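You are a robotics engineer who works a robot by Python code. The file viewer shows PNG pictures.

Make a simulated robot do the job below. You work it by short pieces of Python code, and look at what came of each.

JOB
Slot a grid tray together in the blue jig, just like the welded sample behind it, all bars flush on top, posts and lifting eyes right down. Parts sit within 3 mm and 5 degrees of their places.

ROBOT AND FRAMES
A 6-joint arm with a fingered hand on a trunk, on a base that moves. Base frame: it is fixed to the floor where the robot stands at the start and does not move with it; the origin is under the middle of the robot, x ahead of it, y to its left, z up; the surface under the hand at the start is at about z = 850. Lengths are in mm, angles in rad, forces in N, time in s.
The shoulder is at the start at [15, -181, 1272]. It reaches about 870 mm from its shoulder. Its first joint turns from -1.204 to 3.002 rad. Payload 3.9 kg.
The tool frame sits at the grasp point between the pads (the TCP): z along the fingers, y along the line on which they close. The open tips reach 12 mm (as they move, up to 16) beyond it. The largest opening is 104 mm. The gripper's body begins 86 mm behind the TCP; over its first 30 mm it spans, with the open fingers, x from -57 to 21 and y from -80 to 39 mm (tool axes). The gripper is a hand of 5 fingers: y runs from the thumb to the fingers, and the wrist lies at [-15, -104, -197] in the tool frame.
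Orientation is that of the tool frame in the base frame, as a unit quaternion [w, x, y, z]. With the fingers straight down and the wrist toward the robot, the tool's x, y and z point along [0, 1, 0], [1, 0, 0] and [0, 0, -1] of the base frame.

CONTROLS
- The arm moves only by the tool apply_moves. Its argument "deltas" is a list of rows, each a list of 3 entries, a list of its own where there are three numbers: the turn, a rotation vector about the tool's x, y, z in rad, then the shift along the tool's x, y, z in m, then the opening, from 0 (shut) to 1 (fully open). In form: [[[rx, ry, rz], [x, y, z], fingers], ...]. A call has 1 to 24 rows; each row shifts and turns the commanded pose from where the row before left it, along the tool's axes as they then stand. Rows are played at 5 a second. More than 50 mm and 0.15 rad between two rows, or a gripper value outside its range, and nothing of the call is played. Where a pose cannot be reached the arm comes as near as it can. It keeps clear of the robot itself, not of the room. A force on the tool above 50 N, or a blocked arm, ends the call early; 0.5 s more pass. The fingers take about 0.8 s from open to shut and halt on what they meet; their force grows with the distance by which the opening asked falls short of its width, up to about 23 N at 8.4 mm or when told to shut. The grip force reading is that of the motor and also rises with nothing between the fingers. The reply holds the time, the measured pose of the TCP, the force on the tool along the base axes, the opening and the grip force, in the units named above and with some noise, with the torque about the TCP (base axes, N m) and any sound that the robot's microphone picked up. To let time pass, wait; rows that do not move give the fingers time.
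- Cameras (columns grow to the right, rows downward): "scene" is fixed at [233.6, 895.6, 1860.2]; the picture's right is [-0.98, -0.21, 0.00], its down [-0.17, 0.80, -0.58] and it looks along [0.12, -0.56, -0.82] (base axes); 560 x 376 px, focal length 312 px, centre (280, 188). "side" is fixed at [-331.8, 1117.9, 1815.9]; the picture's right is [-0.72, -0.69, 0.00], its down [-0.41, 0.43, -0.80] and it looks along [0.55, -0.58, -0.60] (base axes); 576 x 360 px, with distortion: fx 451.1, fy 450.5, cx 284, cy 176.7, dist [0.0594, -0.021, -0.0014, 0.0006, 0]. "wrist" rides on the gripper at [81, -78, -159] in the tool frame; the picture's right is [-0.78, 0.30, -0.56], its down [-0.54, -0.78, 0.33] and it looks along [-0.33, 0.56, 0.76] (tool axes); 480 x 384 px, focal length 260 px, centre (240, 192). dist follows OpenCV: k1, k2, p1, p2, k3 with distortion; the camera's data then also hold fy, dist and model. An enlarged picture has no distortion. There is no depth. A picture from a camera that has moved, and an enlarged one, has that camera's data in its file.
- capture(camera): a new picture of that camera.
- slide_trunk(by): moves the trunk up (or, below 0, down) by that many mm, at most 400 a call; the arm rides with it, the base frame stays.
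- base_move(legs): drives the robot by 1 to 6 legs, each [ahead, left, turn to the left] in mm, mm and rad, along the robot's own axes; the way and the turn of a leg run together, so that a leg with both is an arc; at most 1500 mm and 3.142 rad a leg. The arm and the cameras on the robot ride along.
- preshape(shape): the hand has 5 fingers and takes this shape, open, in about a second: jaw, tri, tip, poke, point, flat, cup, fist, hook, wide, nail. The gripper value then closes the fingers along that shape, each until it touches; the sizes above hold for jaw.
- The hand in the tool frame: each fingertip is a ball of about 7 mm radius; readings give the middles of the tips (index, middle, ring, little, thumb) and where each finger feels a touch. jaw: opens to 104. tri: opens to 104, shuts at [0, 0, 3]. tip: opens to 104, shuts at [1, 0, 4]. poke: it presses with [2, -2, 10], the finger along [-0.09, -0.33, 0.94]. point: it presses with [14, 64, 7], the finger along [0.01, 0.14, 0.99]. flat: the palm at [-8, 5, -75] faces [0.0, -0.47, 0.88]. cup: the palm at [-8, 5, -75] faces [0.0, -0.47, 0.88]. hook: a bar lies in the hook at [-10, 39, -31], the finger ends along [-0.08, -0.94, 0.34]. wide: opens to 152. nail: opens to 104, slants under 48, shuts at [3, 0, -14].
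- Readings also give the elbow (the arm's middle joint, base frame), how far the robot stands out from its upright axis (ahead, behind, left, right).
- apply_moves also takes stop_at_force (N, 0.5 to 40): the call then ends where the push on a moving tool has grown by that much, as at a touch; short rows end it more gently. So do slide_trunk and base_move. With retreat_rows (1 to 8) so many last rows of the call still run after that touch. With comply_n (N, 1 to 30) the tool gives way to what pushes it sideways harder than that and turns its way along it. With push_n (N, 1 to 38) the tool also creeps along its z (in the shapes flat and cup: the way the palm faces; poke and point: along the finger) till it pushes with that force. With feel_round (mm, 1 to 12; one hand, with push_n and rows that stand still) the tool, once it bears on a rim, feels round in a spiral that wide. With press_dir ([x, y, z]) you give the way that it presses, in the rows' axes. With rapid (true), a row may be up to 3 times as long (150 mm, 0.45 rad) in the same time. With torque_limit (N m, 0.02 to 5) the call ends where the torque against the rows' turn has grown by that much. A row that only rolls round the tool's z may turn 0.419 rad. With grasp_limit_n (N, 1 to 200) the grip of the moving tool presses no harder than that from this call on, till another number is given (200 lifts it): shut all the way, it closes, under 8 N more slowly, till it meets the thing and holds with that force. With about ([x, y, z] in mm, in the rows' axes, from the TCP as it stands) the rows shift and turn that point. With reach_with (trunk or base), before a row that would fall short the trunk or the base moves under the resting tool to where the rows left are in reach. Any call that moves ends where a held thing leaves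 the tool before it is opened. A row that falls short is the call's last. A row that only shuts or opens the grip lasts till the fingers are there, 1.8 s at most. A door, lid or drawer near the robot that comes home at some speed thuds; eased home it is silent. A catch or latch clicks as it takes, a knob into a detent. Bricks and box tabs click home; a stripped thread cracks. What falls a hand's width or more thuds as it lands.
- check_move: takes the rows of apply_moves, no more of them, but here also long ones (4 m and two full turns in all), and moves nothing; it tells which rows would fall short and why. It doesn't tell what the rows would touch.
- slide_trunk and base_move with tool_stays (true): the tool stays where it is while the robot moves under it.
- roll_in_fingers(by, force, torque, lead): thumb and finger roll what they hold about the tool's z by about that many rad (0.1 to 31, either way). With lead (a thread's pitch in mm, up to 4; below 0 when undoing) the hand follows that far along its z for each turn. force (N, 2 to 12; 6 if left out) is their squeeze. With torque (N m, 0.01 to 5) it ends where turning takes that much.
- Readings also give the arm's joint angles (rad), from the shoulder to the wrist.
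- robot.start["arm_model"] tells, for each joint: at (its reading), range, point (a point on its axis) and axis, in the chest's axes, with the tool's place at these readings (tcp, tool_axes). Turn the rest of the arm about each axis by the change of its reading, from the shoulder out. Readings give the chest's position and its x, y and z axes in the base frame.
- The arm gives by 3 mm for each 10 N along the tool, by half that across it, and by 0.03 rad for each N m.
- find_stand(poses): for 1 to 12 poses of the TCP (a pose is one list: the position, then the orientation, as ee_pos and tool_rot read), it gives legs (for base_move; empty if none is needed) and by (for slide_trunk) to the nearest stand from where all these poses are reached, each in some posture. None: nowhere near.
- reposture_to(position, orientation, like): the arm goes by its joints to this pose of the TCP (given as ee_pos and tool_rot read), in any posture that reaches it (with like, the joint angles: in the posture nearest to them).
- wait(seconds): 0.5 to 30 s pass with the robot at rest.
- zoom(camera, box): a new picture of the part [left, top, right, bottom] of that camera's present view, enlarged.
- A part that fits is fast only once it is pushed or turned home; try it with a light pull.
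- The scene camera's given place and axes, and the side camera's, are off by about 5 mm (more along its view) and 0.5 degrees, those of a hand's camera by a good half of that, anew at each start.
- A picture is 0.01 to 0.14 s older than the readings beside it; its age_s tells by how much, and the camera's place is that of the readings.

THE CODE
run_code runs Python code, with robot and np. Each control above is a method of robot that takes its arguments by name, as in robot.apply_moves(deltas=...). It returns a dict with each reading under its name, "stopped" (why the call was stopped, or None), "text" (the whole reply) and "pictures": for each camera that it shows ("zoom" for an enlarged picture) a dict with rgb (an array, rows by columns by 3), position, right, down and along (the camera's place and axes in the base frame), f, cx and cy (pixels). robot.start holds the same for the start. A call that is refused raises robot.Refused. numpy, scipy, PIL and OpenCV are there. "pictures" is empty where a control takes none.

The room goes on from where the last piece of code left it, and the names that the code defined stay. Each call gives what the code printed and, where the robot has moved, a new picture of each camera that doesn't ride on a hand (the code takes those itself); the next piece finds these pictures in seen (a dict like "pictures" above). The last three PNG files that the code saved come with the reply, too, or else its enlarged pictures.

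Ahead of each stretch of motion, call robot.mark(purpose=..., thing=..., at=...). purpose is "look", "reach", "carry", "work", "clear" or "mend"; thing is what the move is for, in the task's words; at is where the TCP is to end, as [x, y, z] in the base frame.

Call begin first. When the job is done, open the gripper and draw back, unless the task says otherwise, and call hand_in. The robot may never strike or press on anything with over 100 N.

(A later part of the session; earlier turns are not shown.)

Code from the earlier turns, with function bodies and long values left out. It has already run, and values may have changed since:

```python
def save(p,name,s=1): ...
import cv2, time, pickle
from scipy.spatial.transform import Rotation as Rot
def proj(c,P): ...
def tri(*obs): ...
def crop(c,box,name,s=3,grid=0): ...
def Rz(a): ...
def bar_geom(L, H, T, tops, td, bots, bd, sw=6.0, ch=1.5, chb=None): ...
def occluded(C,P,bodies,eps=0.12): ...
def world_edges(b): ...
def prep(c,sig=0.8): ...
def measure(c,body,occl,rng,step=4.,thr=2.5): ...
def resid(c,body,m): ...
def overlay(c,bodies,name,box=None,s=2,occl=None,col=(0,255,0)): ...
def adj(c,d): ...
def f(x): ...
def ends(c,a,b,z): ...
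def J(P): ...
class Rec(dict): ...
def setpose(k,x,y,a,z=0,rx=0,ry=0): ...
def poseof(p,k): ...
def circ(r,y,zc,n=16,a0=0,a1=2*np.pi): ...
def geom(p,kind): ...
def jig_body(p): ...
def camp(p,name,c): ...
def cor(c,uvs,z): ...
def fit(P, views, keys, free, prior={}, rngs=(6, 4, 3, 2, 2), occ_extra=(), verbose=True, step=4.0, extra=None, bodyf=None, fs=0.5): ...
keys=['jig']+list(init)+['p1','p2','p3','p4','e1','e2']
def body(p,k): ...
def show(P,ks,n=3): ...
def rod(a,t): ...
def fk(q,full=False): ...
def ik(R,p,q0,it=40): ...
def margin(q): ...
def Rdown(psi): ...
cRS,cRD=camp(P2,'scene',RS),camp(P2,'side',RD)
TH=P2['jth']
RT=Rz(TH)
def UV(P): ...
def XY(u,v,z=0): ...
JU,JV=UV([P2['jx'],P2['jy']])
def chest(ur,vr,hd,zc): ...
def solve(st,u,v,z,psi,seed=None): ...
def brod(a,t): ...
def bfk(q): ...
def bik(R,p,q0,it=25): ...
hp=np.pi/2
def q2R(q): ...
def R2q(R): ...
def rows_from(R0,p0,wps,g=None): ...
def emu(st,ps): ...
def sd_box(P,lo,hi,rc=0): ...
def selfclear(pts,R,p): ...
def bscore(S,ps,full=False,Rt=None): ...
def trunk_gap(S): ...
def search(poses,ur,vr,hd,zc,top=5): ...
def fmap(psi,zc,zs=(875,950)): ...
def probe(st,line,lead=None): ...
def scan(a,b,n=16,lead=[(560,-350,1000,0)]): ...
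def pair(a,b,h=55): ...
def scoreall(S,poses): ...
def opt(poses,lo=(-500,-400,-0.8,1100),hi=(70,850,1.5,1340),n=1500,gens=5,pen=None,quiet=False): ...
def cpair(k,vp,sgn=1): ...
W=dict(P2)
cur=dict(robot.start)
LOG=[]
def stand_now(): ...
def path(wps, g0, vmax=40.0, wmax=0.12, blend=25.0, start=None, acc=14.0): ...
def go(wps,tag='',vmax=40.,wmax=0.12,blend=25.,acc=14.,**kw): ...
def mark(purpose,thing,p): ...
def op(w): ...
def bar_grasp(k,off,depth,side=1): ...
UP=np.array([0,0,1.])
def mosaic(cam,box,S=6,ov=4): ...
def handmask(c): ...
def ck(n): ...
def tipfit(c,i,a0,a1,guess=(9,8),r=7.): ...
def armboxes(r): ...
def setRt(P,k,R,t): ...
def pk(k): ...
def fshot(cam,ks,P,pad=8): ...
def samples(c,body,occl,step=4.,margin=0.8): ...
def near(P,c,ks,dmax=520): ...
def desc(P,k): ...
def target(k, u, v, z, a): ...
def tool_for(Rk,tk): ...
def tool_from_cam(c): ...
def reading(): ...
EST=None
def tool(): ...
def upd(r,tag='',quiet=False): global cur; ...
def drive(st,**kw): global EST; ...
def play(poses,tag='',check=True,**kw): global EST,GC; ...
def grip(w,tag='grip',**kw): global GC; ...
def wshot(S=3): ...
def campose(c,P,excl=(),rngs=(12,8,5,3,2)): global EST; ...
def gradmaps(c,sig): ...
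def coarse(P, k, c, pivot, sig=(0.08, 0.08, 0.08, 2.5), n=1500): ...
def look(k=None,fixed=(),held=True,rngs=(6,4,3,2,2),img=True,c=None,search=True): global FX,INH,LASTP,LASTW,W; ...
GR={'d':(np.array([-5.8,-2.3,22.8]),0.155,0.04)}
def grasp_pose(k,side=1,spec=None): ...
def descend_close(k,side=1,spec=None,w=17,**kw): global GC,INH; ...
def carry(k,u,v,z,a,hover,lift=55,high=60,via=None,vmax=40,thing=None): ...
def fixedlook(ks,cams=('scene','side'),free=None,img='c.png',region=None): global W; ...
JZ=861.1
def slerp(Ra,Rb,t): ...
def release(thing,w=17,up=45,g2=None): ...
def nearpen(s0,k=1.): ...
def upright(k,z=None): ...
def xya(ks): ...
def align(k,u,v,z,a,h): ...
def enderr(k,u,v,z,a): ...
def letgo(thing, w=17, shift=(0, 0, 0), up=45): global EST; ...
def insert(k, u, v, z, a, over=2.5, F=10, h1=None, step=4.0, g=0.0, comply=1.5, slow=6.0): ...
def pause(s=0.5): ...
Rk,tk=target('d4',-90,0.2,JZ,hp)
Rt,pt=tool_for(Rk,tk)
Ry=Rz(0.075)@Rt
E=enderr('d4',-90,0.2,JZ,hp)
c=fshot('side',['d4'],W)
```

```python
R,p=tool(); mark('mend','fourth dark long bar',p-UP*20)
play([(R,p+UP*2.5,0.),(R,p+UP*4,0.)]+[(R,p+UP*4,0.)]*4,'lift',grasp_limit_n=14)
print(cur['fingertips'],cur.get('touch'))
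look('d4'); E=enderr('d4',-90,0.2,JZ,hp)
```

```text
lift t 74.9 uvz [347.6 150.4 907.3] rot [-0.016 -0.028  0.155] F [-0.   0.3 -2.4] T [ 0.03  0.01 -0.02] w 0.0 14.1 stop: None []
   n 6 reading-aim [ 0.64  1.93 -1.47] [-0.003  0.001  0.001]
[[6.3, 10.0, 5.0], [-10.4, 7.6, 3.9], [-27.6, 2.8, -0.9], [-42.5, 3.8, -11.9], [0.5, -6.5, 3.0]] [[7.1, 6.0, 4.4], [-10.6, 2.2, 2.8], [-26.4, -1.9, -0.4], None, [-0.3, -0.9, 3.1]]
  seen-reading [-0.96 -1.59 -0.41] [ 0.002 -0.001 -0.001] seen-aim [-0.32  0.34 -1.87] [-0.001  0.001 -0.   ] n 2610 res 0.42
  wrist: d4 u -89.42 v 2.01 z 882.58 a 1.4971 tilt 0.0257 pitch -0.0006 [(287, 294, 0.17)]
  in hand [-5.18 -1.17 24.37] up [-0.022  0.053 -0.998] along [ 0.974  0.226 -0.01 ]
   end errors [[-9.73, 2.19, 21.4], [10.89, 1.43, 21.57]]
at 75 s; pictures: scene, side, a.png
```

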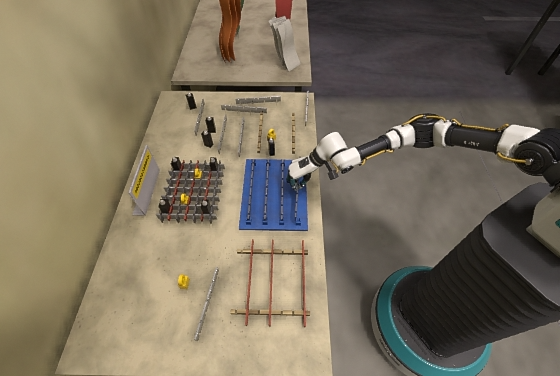

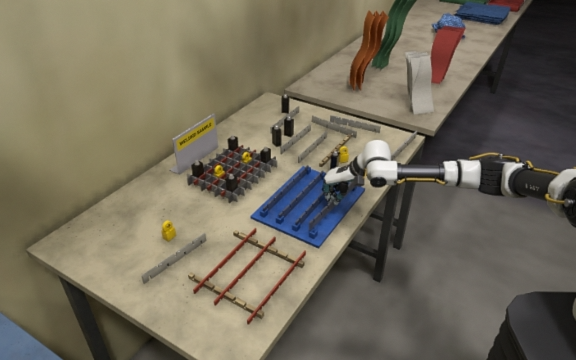

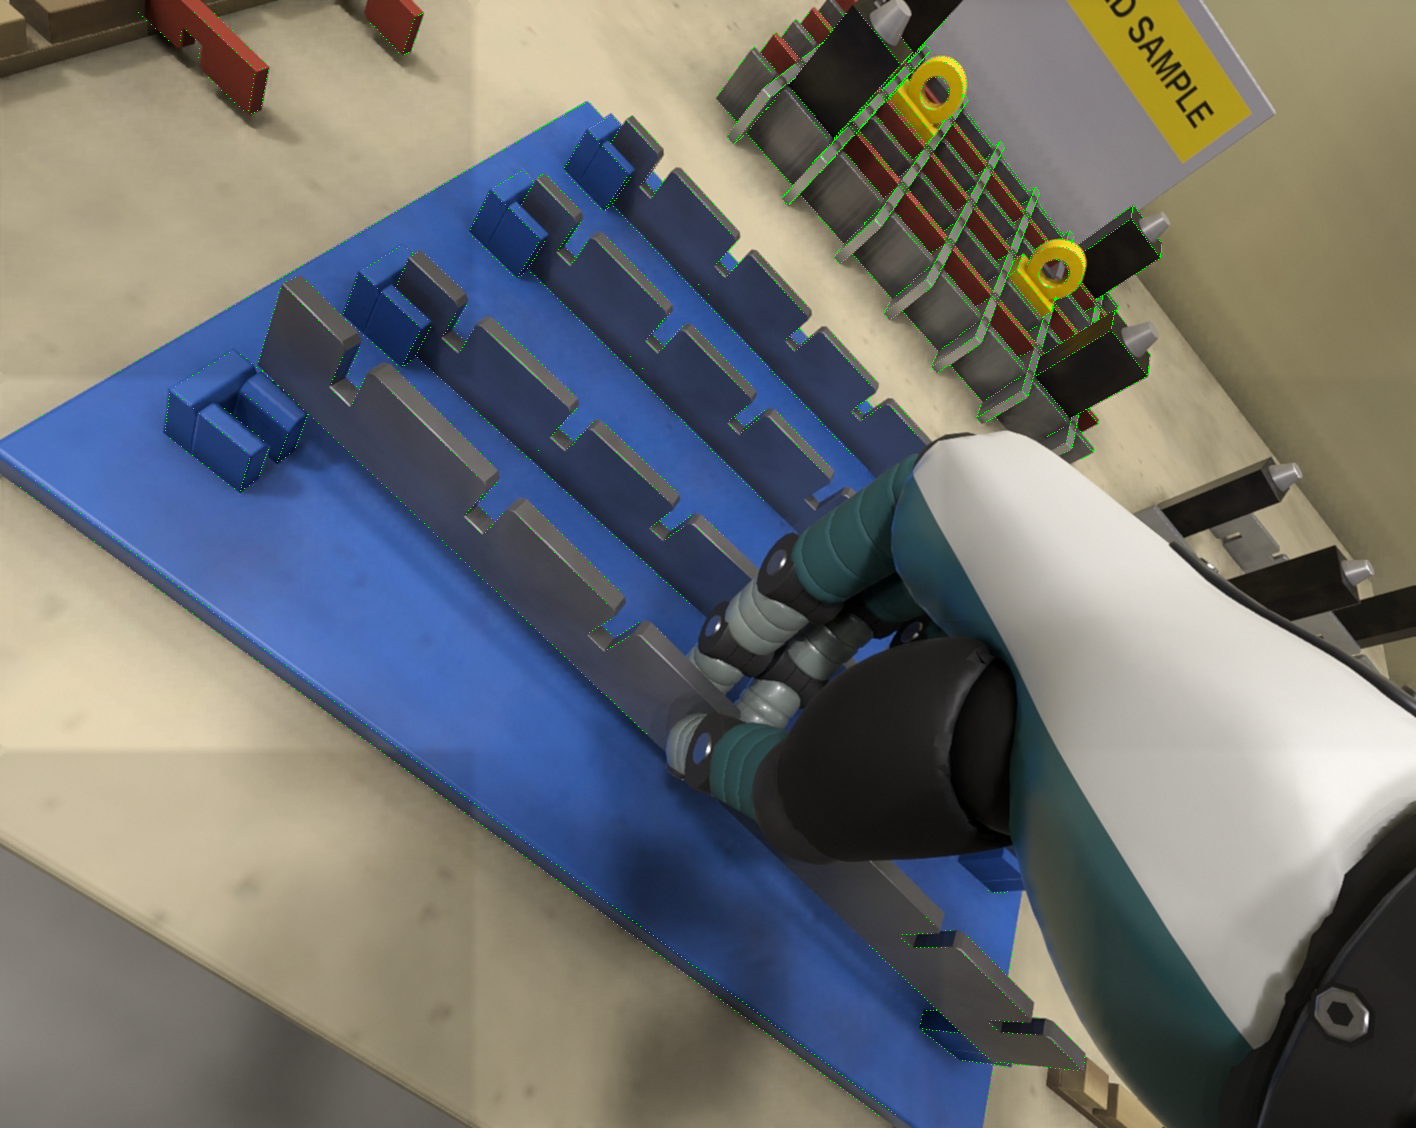

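```python
def shift_to(k,u,v,z,a,h,n=3,dwell=2):
    Rk,tk=target(k,u,v,z,a); Rt,pt=tool_for(Rk,tk); R,p=tool(); pe=pt+UP*h
    ts=[0.5-0.5*np.cos(np.pi*(i+1)/n) for i in range(n)]
    play([(slerp(R,Rt,t),p+(pe-p)*t,0.) for t in ts]+[(Rt,pe,0.)]*dwell,'align')
    print('   tips',cur['fingertips'])
def insert(k,u,v,z,a,over=2.5,F=10,h1=None,step=4.,g=0.,comply=None,slow=6.,**kw):
    Rk,tk=target(k,u,v,z,a); Rt,pt=tool_for(Rk,tk); R,p=tool(); h=p[2]-pt[2]
    h1=h-0.7 if h1 is None else min(h1,h)
    hs=list(np.arange(h1,h1-slow-.01,-1.5)); n=int(np.ceil((hs[-1]+over)/step)); hs+=list(np.linspace(hs[-1],-over,n+1)[1:])
    if comply: kw['comply_n']=comply
    r=play([(Rt,pt+UP*x,g) for x in hs],'insert',stop_at_force=F,**kw); print('   tips',cur['fingertips']); return r
mark('carry','fourth dark long bar',tool()[1]-UP*22)
shift_to('d4',-90,0.2,JZ,hp,22,n=4); look('d4',img=False); E=enderr('d4',-90,0.2,JZ,hp)
if np.abs(E[:,:2]).max()<2.2 and E[:,2].min()>19.5:
    insert('d4',-90,0.2,JZ,hp,h1=21); look('d4')
```

```text
align t 76.2 uvz [346.4 147.4 909.2] rot [-0.018 -0.054  0.227] F [-0.2  0.1 -3. ] T [0.01 0.03 0.  ] w 0.0 14.2 stop: None []
   n 6 reading-aim [1.4  0.49 1.82] [-0.002  0.001 -0.001]
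   tips [[6.3, 10.0, 5.0], [-10.4, 7.6, 3.9], [-27.6, 2.8, -0.9], [-42.5, 3.8, -11.9], [0.5, -6.5, 3.0]]
  seen-reading [-1.56 -1.16 -1.62] [-0.001 -0.    -0.001] seen-aim [-0.17 -0.66  0.21] [-0.003  0.001 -0.002] n 2569 res 0.42
  wrist: d4 u -90.28 v -0.37 z 883.19 a 1.5770 tilt -0.0035 pitch -0.0028 [(283, 288, 0.18)]
  in hand [-5.   -1.23 24.49] up [-0.027  0.047 -0.999] along [ 0.976  0.218 -0.016]
   end errors [[0.59, -0.57, 21.71], [-1.16, -0.58, 22.48]]
insert t 78.6 uvz [346.6 147.2 885.5] rot [-0.02  -0.058  0.227] F [ 0.5 -0.4 -0.1] T [0. 0. 0.] w 0.0 14.5 stop: None []
   n 10 reading-aim [1.32 0.28 2.52] [ 0.002 -0.007  0.008]
   tips [[6.3, 10.0, 5.0], [-10.4, 7.6, 3.9], [-27.6, 2.8, -0.9], [-42.5, 3.8, -11.9], [0.5, -6.5, 3.0]]
  seen-reading [-1.46 -0.46 -0.22] [-0.001  0.001 -0.002] seen-aim [-0.14 -0.19  2.29] [ 0.002 -0.006  0.006] n 2506 res 0.43
  wrist: d4 u -89.85 v -0.02 z 861.27 a 1.5715 tilt -0.0154 pitch -0.0005 [(268, 270, 0.14)]
  in hand [-5.11 -1.13 24.13] up [-0.024  0.039 -0.999] along [ 0.975  0.223 -0.014]
at 79 s; pictures: scene, side, a.png
```

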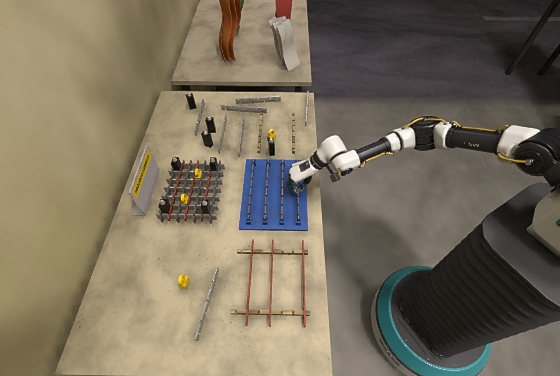

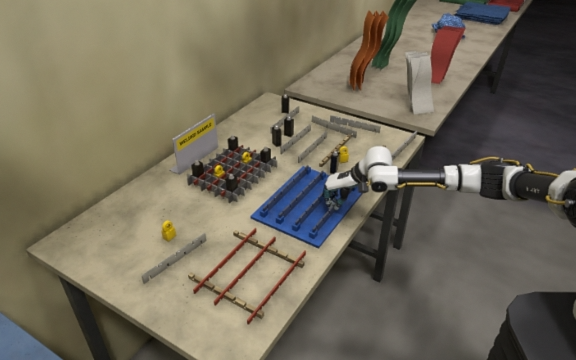

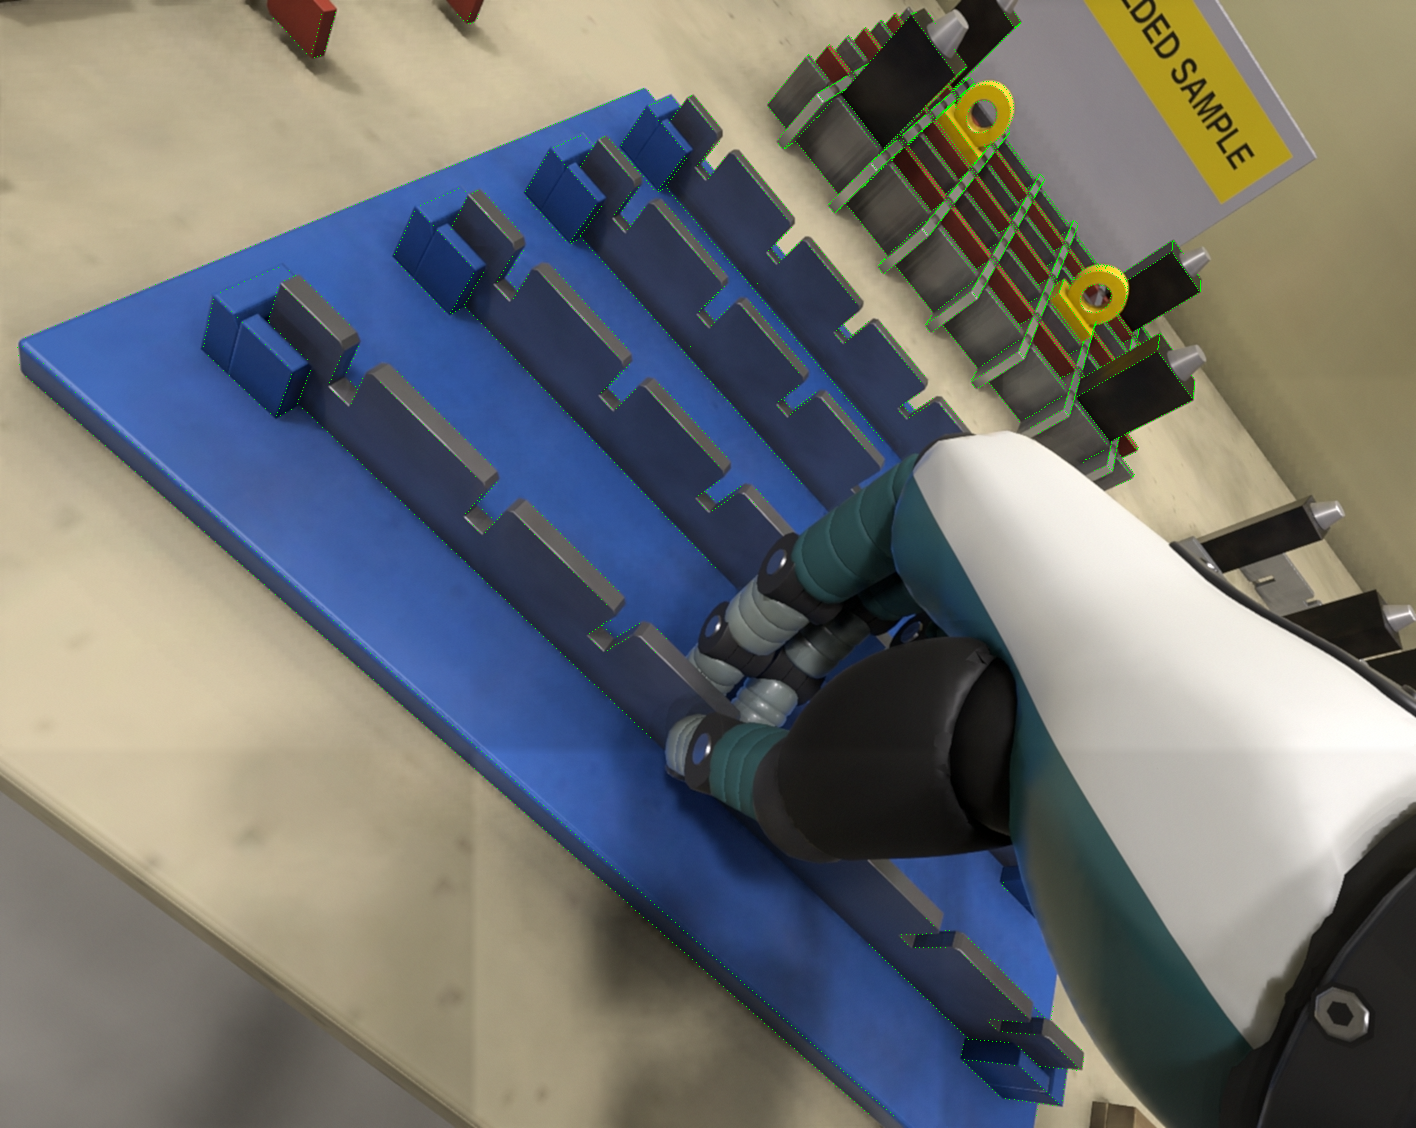

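```python
R,p=letgo('fourth dark long bar',17,(0,0,1.5),up=70); INH=None; upright('d4',JZ)
go([(R,p+UP*40,op(22)),(Rdown(TH+0.2),p+UP*80+XY(10,25),op(60))],'rise',vmax=35,acc=12,blend=15)
mark('reach','cross bar at the left',[W['c7.x'],W['c7.y'],872])
r=upd(robot.preshape(shape='tri'),'tri'); GC=1.; print(r['text'])
R,p=tool()
def handshots(S=6):
    R,p=reading(); X=np.array([[x,y,z] for x in(-70,40) for y in(-90,90) for z in(-130,20)])@R.T+p; out=[]
    for cam in('scene','side'):
        uv=proj(robot.start['pictures'][cam],X); out.append(mosaic(cam,[uv[:,0].min(),uv[:,1].min(),uv[:,0].max(),uv[:,1].max()],S))
    return out
HS=handshots(); save(HS[0],'a.png',2); save(HS[1],'b.png',2); WT=wshot(); save(WT,'c.png')
print(UV(tri((cRS,np.array([120,370])/2),(cRD,np.array([620,487])/2))[0]))
```

```text
open t 80.2 uvz [347.4 147.2 885.6] rot [-0.019 -0.052  0.229] F [-0.1 -0.7  0.1] T [ 0.01 -0.02  0.  ] w 16.0 0.2 stop: None []
   n 3 reading-aim [ 2.28  0.51 -1.18] [0.001 0.004 0.004]
   tips [[5.2, 15.1, 3.9], [-10.8, 15.0, 3.3], [-28.2, 16.3, 0.4], [-42.6, 18.2, -12.2], [0.0, -16.9, 3.0]] touch None
rise t 81.7 uvz [356.8 173.1 965.6] rot [-0.001  0.004  0.201] F [0.2 0.1 0.4] T [-0.01  0.01  0.06] w 58.4 0.0 stop: None []
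   n 5 reading-aim [ 1.65  1.4  -1.18] [-0.001  0.004  0.001]
tri t 82.6 uvz [356.8 173.1 965.9] rot [-0.001  0.004  0.201] F [-0.   0.5 -0.4] T [-0.04 -0.03 -0.02] w 100.6 0.0 stop: None []
t: 82.6
ee_pos: [317.5, 237.6, 965.9]
tool_rot: [-0.001, 0.556, 0.831, -0.002]
force: [-0.1, 0.5, -0.4]
ft_torque: [-0.03, -0.04, -0.02]
gripper_width: 100.6
grasp_force: 0.0
shape: tri
fingertips: [[9.5, 58.0, 2.3], [-8.6, 58.2, 5.0], [-24.7, -8.0, -52.0], [-36.9, -8.7, -57.9], [-0.2, -58.9, 2.4]]
joint angles: [0.171, 1.117, 0.0, 1.489, 0.904, -1.075, 0.335]
elbow: [-65.0, 64.4, 1135.9]
trunk travel left (down, up): [-375.0, 82.0]
robot x, y, heading: [-441.2, 361.7, 0.758]
stands out: [534.0, 324.0, 294.0, 683.0]
chest position: [-457.7, 343.3, 1271.4]
chest axes: [[0.7238, 0.6898, -0.0196], [-0.6898, 0.724, 0.0044], [0.0172, 0.0103, 0.9998]]
[ 262.655 -666.71   782.749]
at 83 s; pictures: scene, side, a.png, b.png, c.png
```

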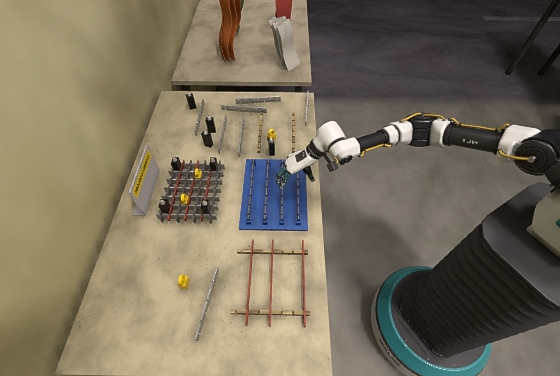

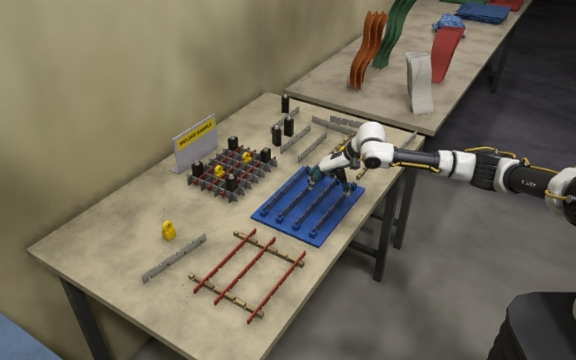

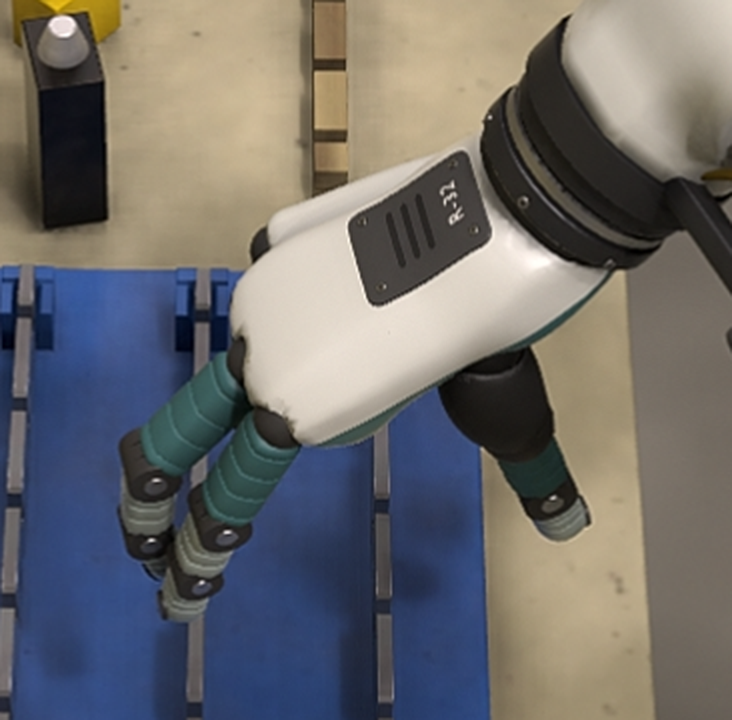

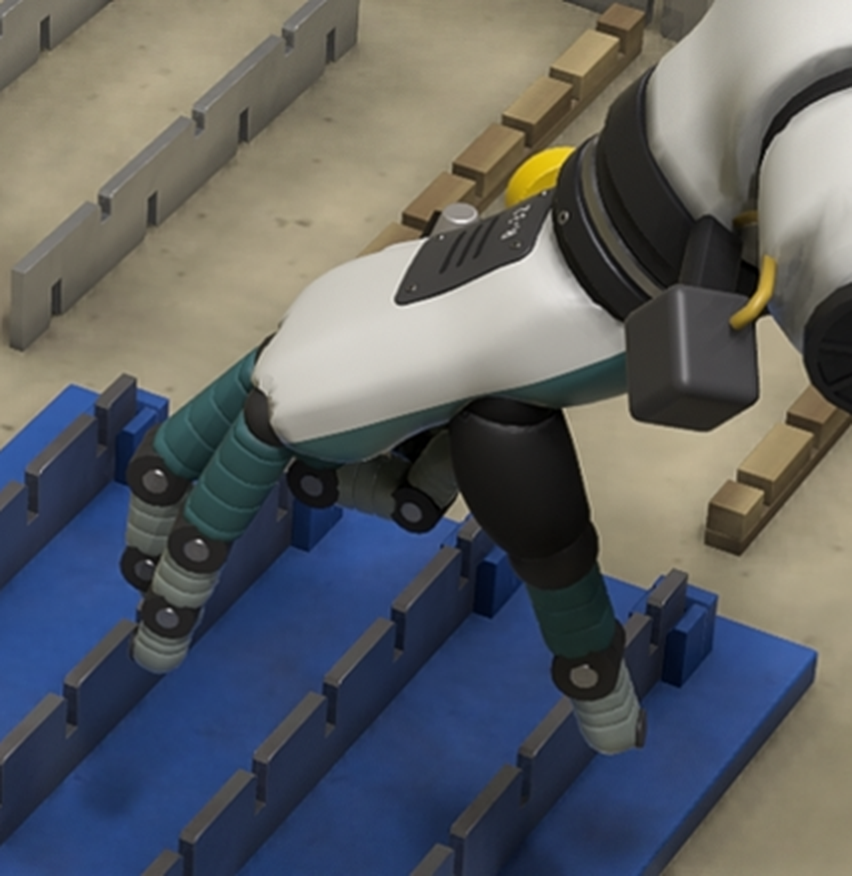

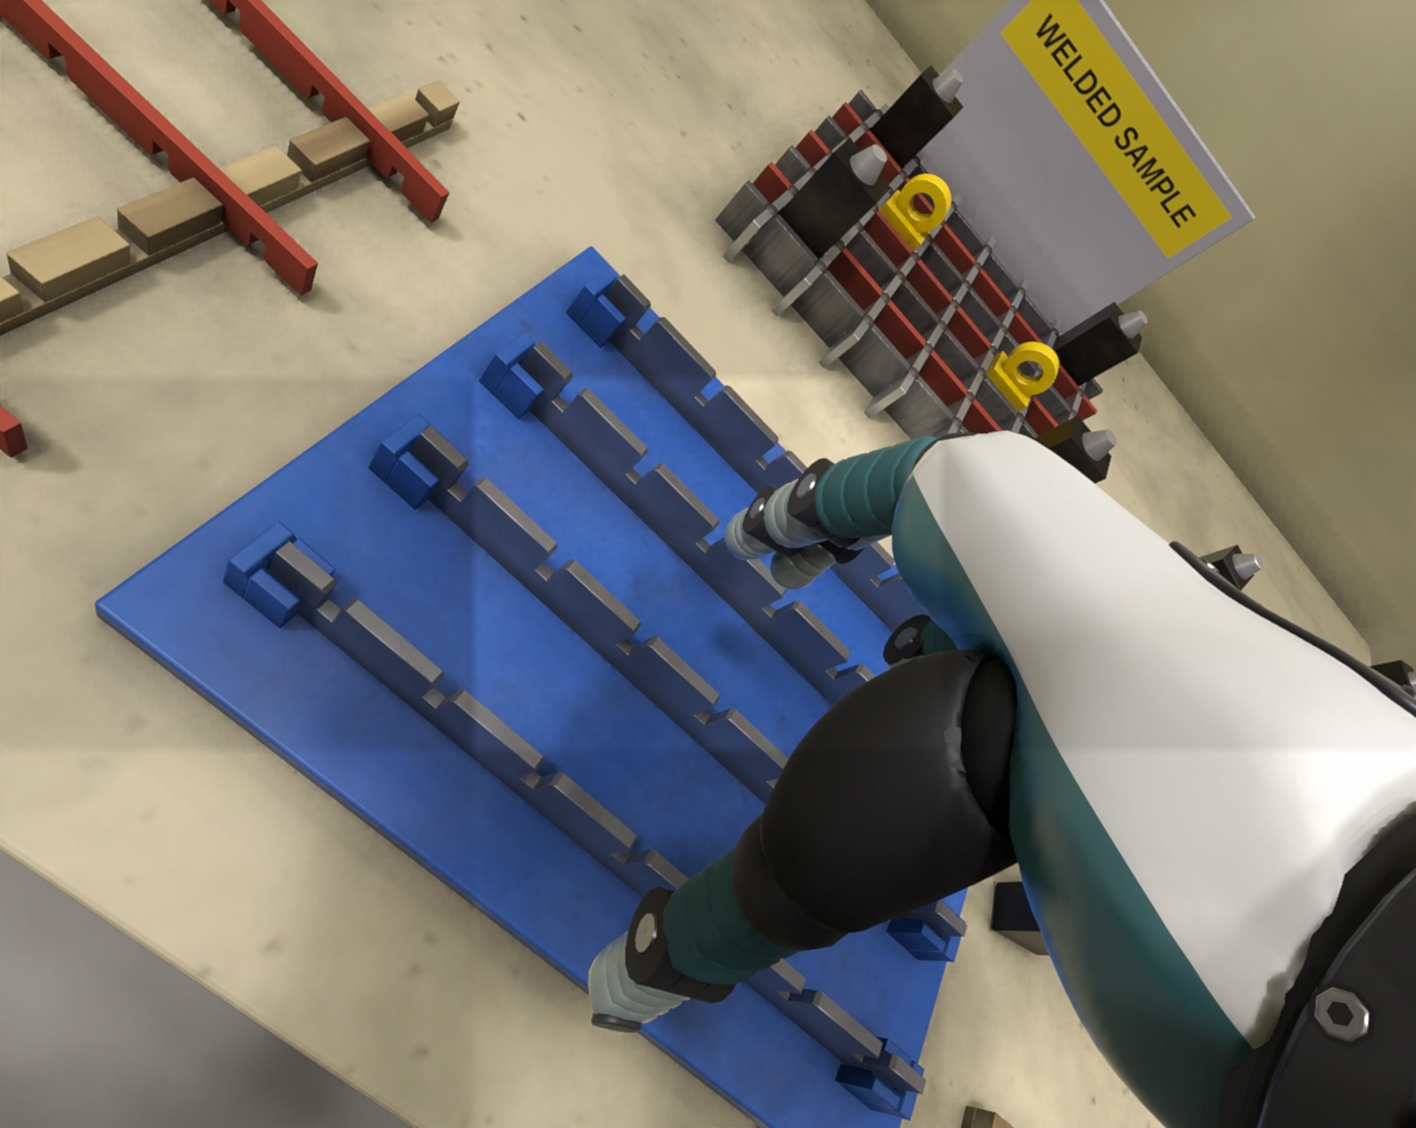

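```python
def refine(ks,c=None,free=None,fixed=(),img=None):
    global W
    c=c or LASTW; P,st_=campose(c,W)
    fr=(free or xya(ks)); vs=[(lambda p:camp(p,'w',c),list(set(st_+ks)))]
    for cam in fixed:
        f=fshot(cam,ks,P); vs.append((lambda p,cam=cam,f=f:camp(p,cam,f),ks,[q for q in keys if q not in ks]))
    pr={q:(P[q],1.5 if q[-2:] in('.x','.y','.z') else 0.03) for q in fr}
    P,sd,st=fit(P,vs,ks,fr,pr,rngs=(4,3,2,2),step=3)
    for k in ks: print('  ',desc(P,k),[st.get((i,k)) for i in range(len(vs))])
    for q in fr: W[q]=P[q]
    if img: overlay(camp(P,'w',c),[body(P,q) for q in st_],img,None,1)
refine(['d1','d2','d3','d4'],WT,fixed=('scene',))
def cposes(k,vp,which=0):
    u,v=UV([W[k+'.x'],W[k+'.y']]); a=W[k+'.a']-TH
    pa=sorted([(a-hp+np.pi)%(2*np.pi)-np.pi,(a+hp+np.pi)%(2*np.pi)-np.pi],key=lambda x:abs(x-0.8))[which]
    return [(u,v,870,pa),(JU,JV+vp,881,hp),(u,v,975 if k!='c7' else 940,pa),(JU,JV+vp,945,hp),((u+JU)/2,(v+JV+vp)/2,975,(pa+hp)/2)]
t0=time.time()
for zc in(1272,1320):
    lo,hi=(-500,-450,-0.8,zc),(-20,850,1.5,zc)
    for grp in([('c7',120)],[('c1',80),('c2',40)],[('c2',80),('c3',40)],[('c4',-40),('c5',-80)],[('c3',0),('c4',-40),('c5',-80)],[('c6',-120)]):
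        print(zc,grp,end=''); opt(sum([cposes(*g) for g in grp],[]),lo,hi,n=700,gens=5)
print(time.time()-t0)
```

```text
seen-reading [-1.61 -1.68 -1.13] [ 0.003  0.    -0.002] seen-aim [ 0.04 -0.28 -2.  ] [ 0.001  0.004 -0.001] n 2906 res 0.44
   d1 u 90.26 v 0.30 z 861.10 a 1.5708 tilt 0.0000 pitch 0.0000 [(117, 118, 0.33), (324, 326, 0.14)]
   d2 u 30.01 v -0.19 z 861.10 a 1.5677 tilt 0.0000 pitch 0.0000 [(183, 183, 0.55), (180, 184, 0.22)]
   d3 u -30.27 v 0.68 z 861.10 a 1.5690 tilt 0.0000 pitch 0.0000 [(224, 230, 0.43), (163, 165, 0.28)]
   d4 u -90.11 v -0.07 z 861.10 a 1.5711 tilt 0.0000 pitch 0.0000 [(284, 298, 0.25), (161, 166, 0.52)]
1272 [('c7', 120)]   [-121.49  599.06    0.41 1272.  ] 0.379 [632.66 566.72 870.    -0.15]
1272 [('c1', 80), ('c2', 40)]   [-178.59 -148.09    1.   1272.  ] 0.244 [ 592.32 -153.57  975.     -0.  ]
1272 [('c2', 80), ('c3', 40)]   [ -64.63 -282.82    1.05 1272.  ] 0.094 [557.33  26.19 975.     0.77]
1272 [('c4', -40), ('c5', -80)]   [-127.46 -246.21    0.76 1272.  ] 0.258 [ 516.73 -116.46  975.      1.53]
1272 [('c3', 0), ('c4', -40), ('c5', -80)]   [-443.8   446.88    0.4  1272.  ] -1.0 [ 799.35 -277.74  870.     -0.01]
1272 [('c6', -120)]   [-159.94   70.35   -0.02 1272.  ] 0.246 [436.41  21.19 945.     1.57]
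1320 [('c7', 120)]   [-108.07  627.13    0.42 1320.  ] 0.376 [436.41 261.19 881.     1.57]
1320 [('c1', 80), ('c2', 40)]   [-153.04 -164.25    1.02 1320.  ] 0.35 [514.36  33.81 975.     0.78]
1320 [('c2', 80), ('c3', 40)]   [-206.22  446.58    0.64 1320.  ] -1.0 [ 678.25 -168.81  870.     -0.03]
1320 [('c4', -40), ('c5', -80)]   [-116.34 -286.85    0.8  1320.  ] 0.281 [436.41 101.19 881.     1.57]
1320 [('c3', 0), ('c4', -40), ('c5', -80)]   [ -47.98  713.93   -0.68 1320.  ] -1.0 [ 799.35 -277.74  870.     -0.01]
1320 [('c6', -120)]   [-158.66   69.65    0.06 1320.  ] 0.299 [ 295.79 -347.    975.     -0.08]
33.42459797859192
at 83 s; pictures: 459_zoom.png, 460_zoom.png
```

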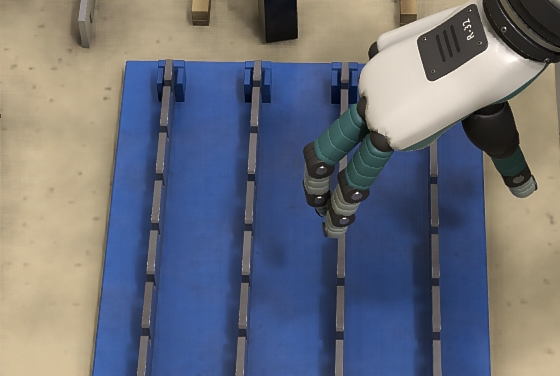

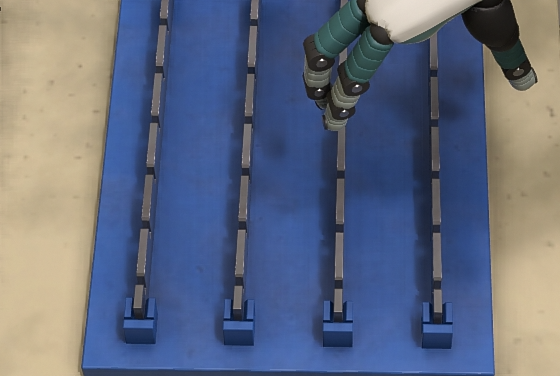

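```python
ZC=1328; LO=(-500,-450,-0.8,ZC); HI=(-20,850,1.5,ZC)
GR['c']=(np.array([0.,-0.5,20.]),0.0,0.03)
def trunk(zc):
    global EST
    EST=None; return upd(robot.slide_trunk(by=float(zc-cur['chest position'][2])),'trunk')
S=opt(cposes('c7',120),LO,HI,n=700,gens=6,pen=nearpen(stand_now(),0.5))
Rg,pg,ih=grasp_pose('c7'); print(UV(pg),Rot.from_matrix(Rg@Rdown(TH).T).as_rotvec()@RT)
mark('reach','cross bar at the left',pg)
trunk(ZC); drive(S)
def hover(k,side=1,w=18,h=27,pre=35,via=(),spec=None,vmax=45):
    Rg,pg,ih=grasp_pose(k,side,spec)
    ps=path(list(via)+[(Rg,pg+UP*(h+pre),op(w+4)),(Rg,pg+UP*h,op(w))],GC,vmax=vmax,acc=10,blend=25)
    play(ps+[ps[-1]],'hover'); print('   tips',cur['fingertips'])
hover('c7'); look('c7',held=False);
```

```text
[-106.82  620.03    0.44 1328.  ] 0.371 [632.66 566.72 940.    -0.15]
[632.564 566.731 870.004] [-0.002 -0.03  -0.153]
trunk t 83.9 uvz [ 356.   172.2 1021.4] rot [-0.001  0.004  0.201] F [ 0.2 -0.2 -0.2] T [-0.02  0.    0.01] w 101.6 0.1 stop: None []
base t 87.0 uvz [ 573.1  262.8 1021.4] rot [0.001 0.006 0.069] F [ 0.5 -0.5 -0.5] T [ 0.03 -0.01 -0.02] w 101.6 0.0 stop: None []
  stand [-107.332  622.82     0.439 1329.9  ]
hover t 90.3 uvz [632.3 567.5 896.7] rot [ 0.003 -0.032 -0.154] F [ 0.9 -0.8  0.8] T [ 0.01  0.01 -0.01] w 19.4 0.1 stop: None []
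   n 14 reading-aim [-0.28  0.74 -0.3 ] [ 0.005 -0.002 -0.001]
   tips [[9.1, 16.0, 4.5], [-8.5, 16.3, 3.9], [-25.0, -7.1, -55.3], [-35.7, -7.6, -63.1], [0.0, -17.3, 3.5]]
  seen-reading [-1.45 -0.05  1.16] [ 0.001  0.002 -0.004] seen-aim [-1.74  0.69  0.85] [ 0.006  0.    -0.004] n 39 res 0.11
  wrist: c7 u 196.25 v 425.53 z 850.00 a 1.4176 tilt 0.0000 pitch 0.0000 []
at 90 s; pictures: scene, side, a.png
```

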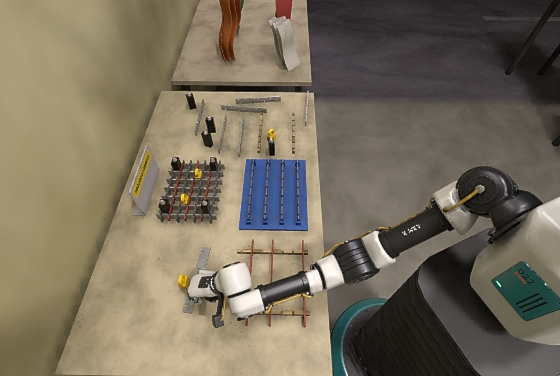

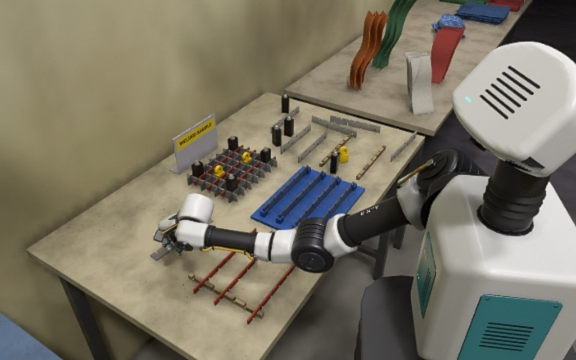

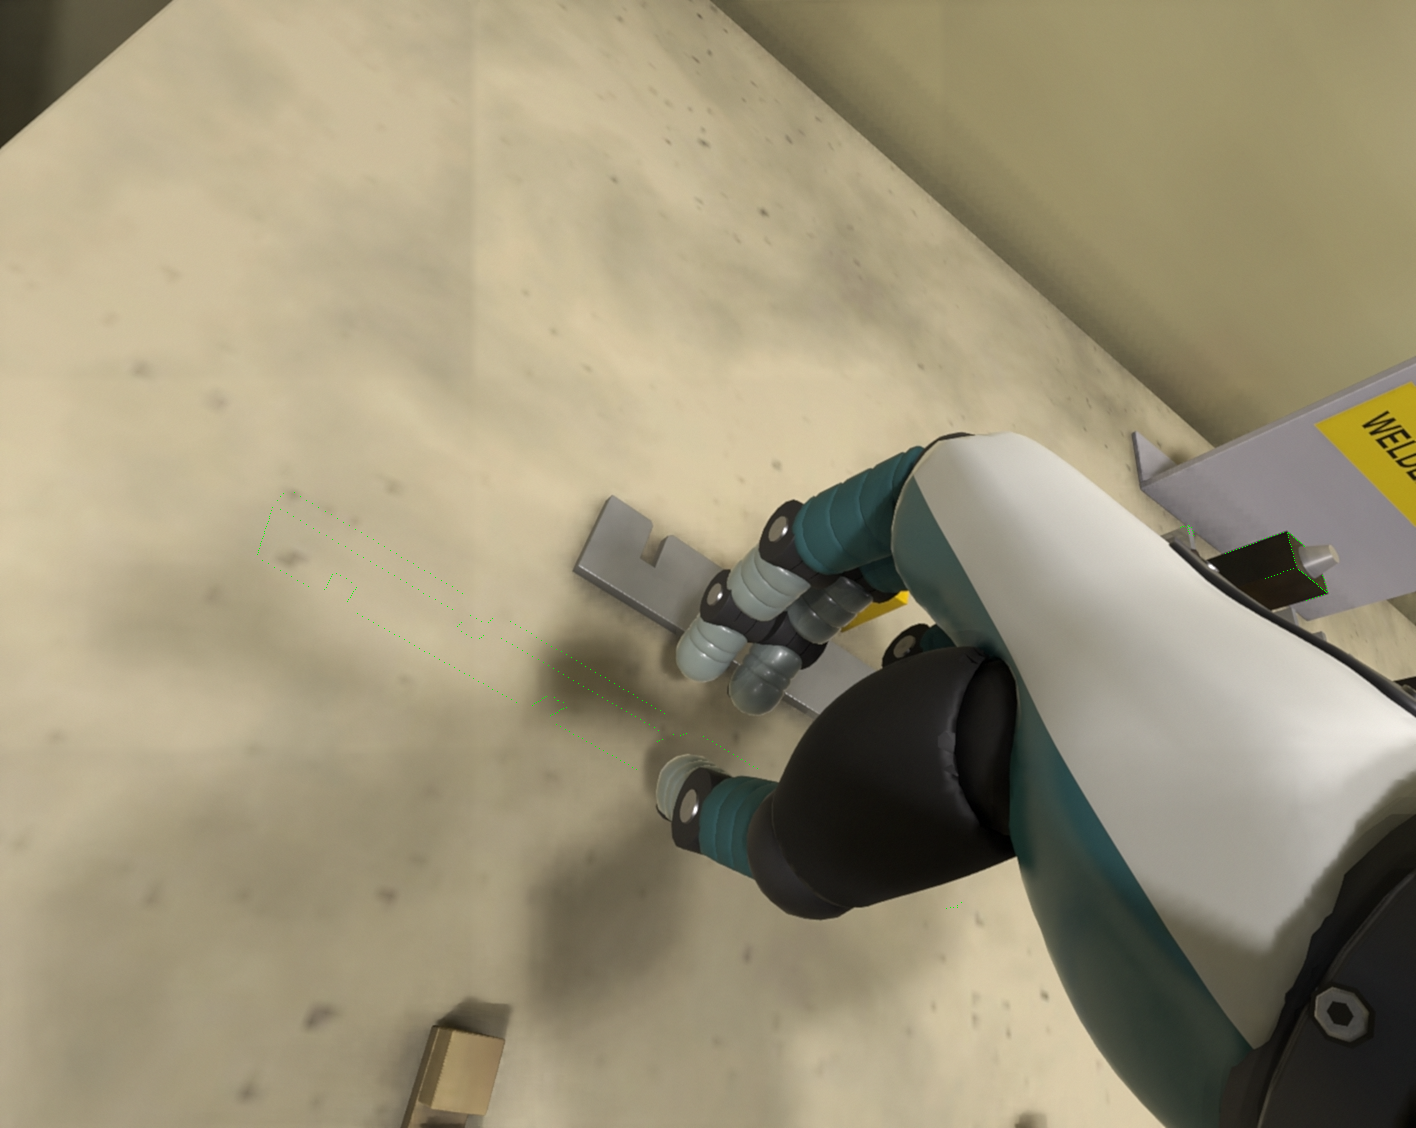

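```python
MS2=mosaic('scene',[120,80,330,350]); MD2=mosaic('side',[130,85,430,330])
save(MS2,'a.png'); save(MD2,'b.png')
for tag,r in LOG[-4:]: print(tag,r['text'].replace('\n',' | '))
```

```text
tri t: 82.6 | ee_pos: [317.5, 237.6, 965.9] | tool_rot: [-0.001, 0.556, 0.831, -0.002] | force: [-0.1, 0.5, -0.4] | ft_torque: [-0.03, -0.04, -0.02] | gripper_width: 100.6 | grasp_force: 0.0 | shape: tri | fingertips: [[9.5, 58.0, 2.3], [-8.6, 58.2, 5.0], [-24.7, -8.0, -52.0], [-36.9, -8.7, -57.9], [-0.2, -58.9, 2.4]] | joint angles: [0.171, 1.117, 0.0, 1.489, 0.904, -1.075, 0.335] | elbow: [-65.0, 64.4, 1135.9] | trunk travel left (down, up): [-375.0, 82.0] | robot x, y, heading: [-441.2, 361.7, 0.758] | stands out: [534.0, 324.0, 294.0, 683.0] | chest position: [-457.7, 343.3, 1271.4] | chest axes: [[0.7238, 0.6898, -0.0196], [-0.6898, 0.724, 0.0044], [0.0172, 0.0103, 0.9998]]
trunk t: 83.9 | ee_pos: [316.9, 236.5, 1021.4] | tool_rot: [-0.001, 0.556, 0.831, -0.002] | force: [0.2, -0.2, -0.2] | ft_torque: [-0.02, 0.0, 0.01] | gripper_width: 101.6 | grasp_force: 0.1 | shape: tri | fingertips: [[9.3, 58.8, 2.5], [-8.6, 58.2, 5.0], [-25.0, -7.1, -55.3], [-35.7, -7.6, -63.1], [1.0, -60.0, 1.2]] | joint angles: [0.194, 1.082, 0.0, 1.468, 0.878, -1.096, 0.309] | elbow: [-66.8, 72.1, 1183.1] | trunk travel left (down, up): [-432.0, 25.0] | robot x, y, heading: [-441.2, 361.7, 0.758] | stands out: [534.0, 324.0, 294.0, 683.0] | chest position: [-460.5, 339.8, 1328.9] | chest axes: [[0.724, 0.6898, -0.0027], [-0.6898, 0.724, 0.0044], [0.0049, -0.0013, 1.0]]
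base t: 87.0 | ee_pos: [512.9, 366.6, 1021.4] | tool_rot: [-0.002, 0.61, 0.793, -0.002] | force: [0.6, -0.4, -0.5] | ft_torque: [0.03, 0.0, -0.02] | gripper_width: 101.6 | grasp_force: 0.0 | shape: tri | fingertips: [[9.3, 58.8, 2.5], [-8.6, 58.2, 5.0], [-25.0, -7.1, -55.3], [-35.7, -7.6, -63.1], [1.0, -60.0, 1.2]] | joint angles: [0.194, 1.084, 0.0, 1.47, 0.88, -1.1, 0.311] | elbow: [109.2, 247.7, 1185.4] | trunk travel left (down, up): [-432.0, 25.0] | robot x, y, heading: [-223.4, 591.2, 0.63] | stands out: [535.0, 295.0, 296.0, 683.0] | chest position: [-243.9, 570.5, 1329.9] | chest axes: [[0.8084, 0.5886, -0.0032], [-0.5886, 0.8084, 0.0043], [0.0051, -0.0016, 1.0]]
hover t: 90.3 | ee_pos: [513.3, 677.0, 896.7] | tool_rot: [0.009, 0.694, 0.72, 0.013] | force: [1.0, -0.6, 0.8] | ft_torque: [0.01, 0.01, -0.01] | gripper_width: 19.4 | grasp_force: 0.1 | shape: tri | fingertips: [[9.1, 16.0, 4.5], [-8.5, 16.3, 3.9], [-25.0, -7.1, -55.3], [-35.7, -7.6, -63.1], [0.0, -17.3, 3.5]] | joint angles: [0.717, 0.138, 0.0, 0.852, -0.265, -0.988, 0.614] | elbow: [109.4, 558.4, 1103.7] | joints allow a turn about the tool's z of: [0.698, -1.047] | trunk travel left (down, up): [-432.0, 25.0] | robot x, y, heading: [-223.4, 591.2, 0.63] | stands out: [692.0, 295.0, 296.0, 429.0] | chest position: [-245.2, 572.7, 1328.8] | chest axes: [[0.8084, 0.5886, -0.0039], [-0.5886, 0.8085, 0.0025], [0.0046, 0.0003, 1.0]]
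at 90 s; pictures: a.png, b.png
```

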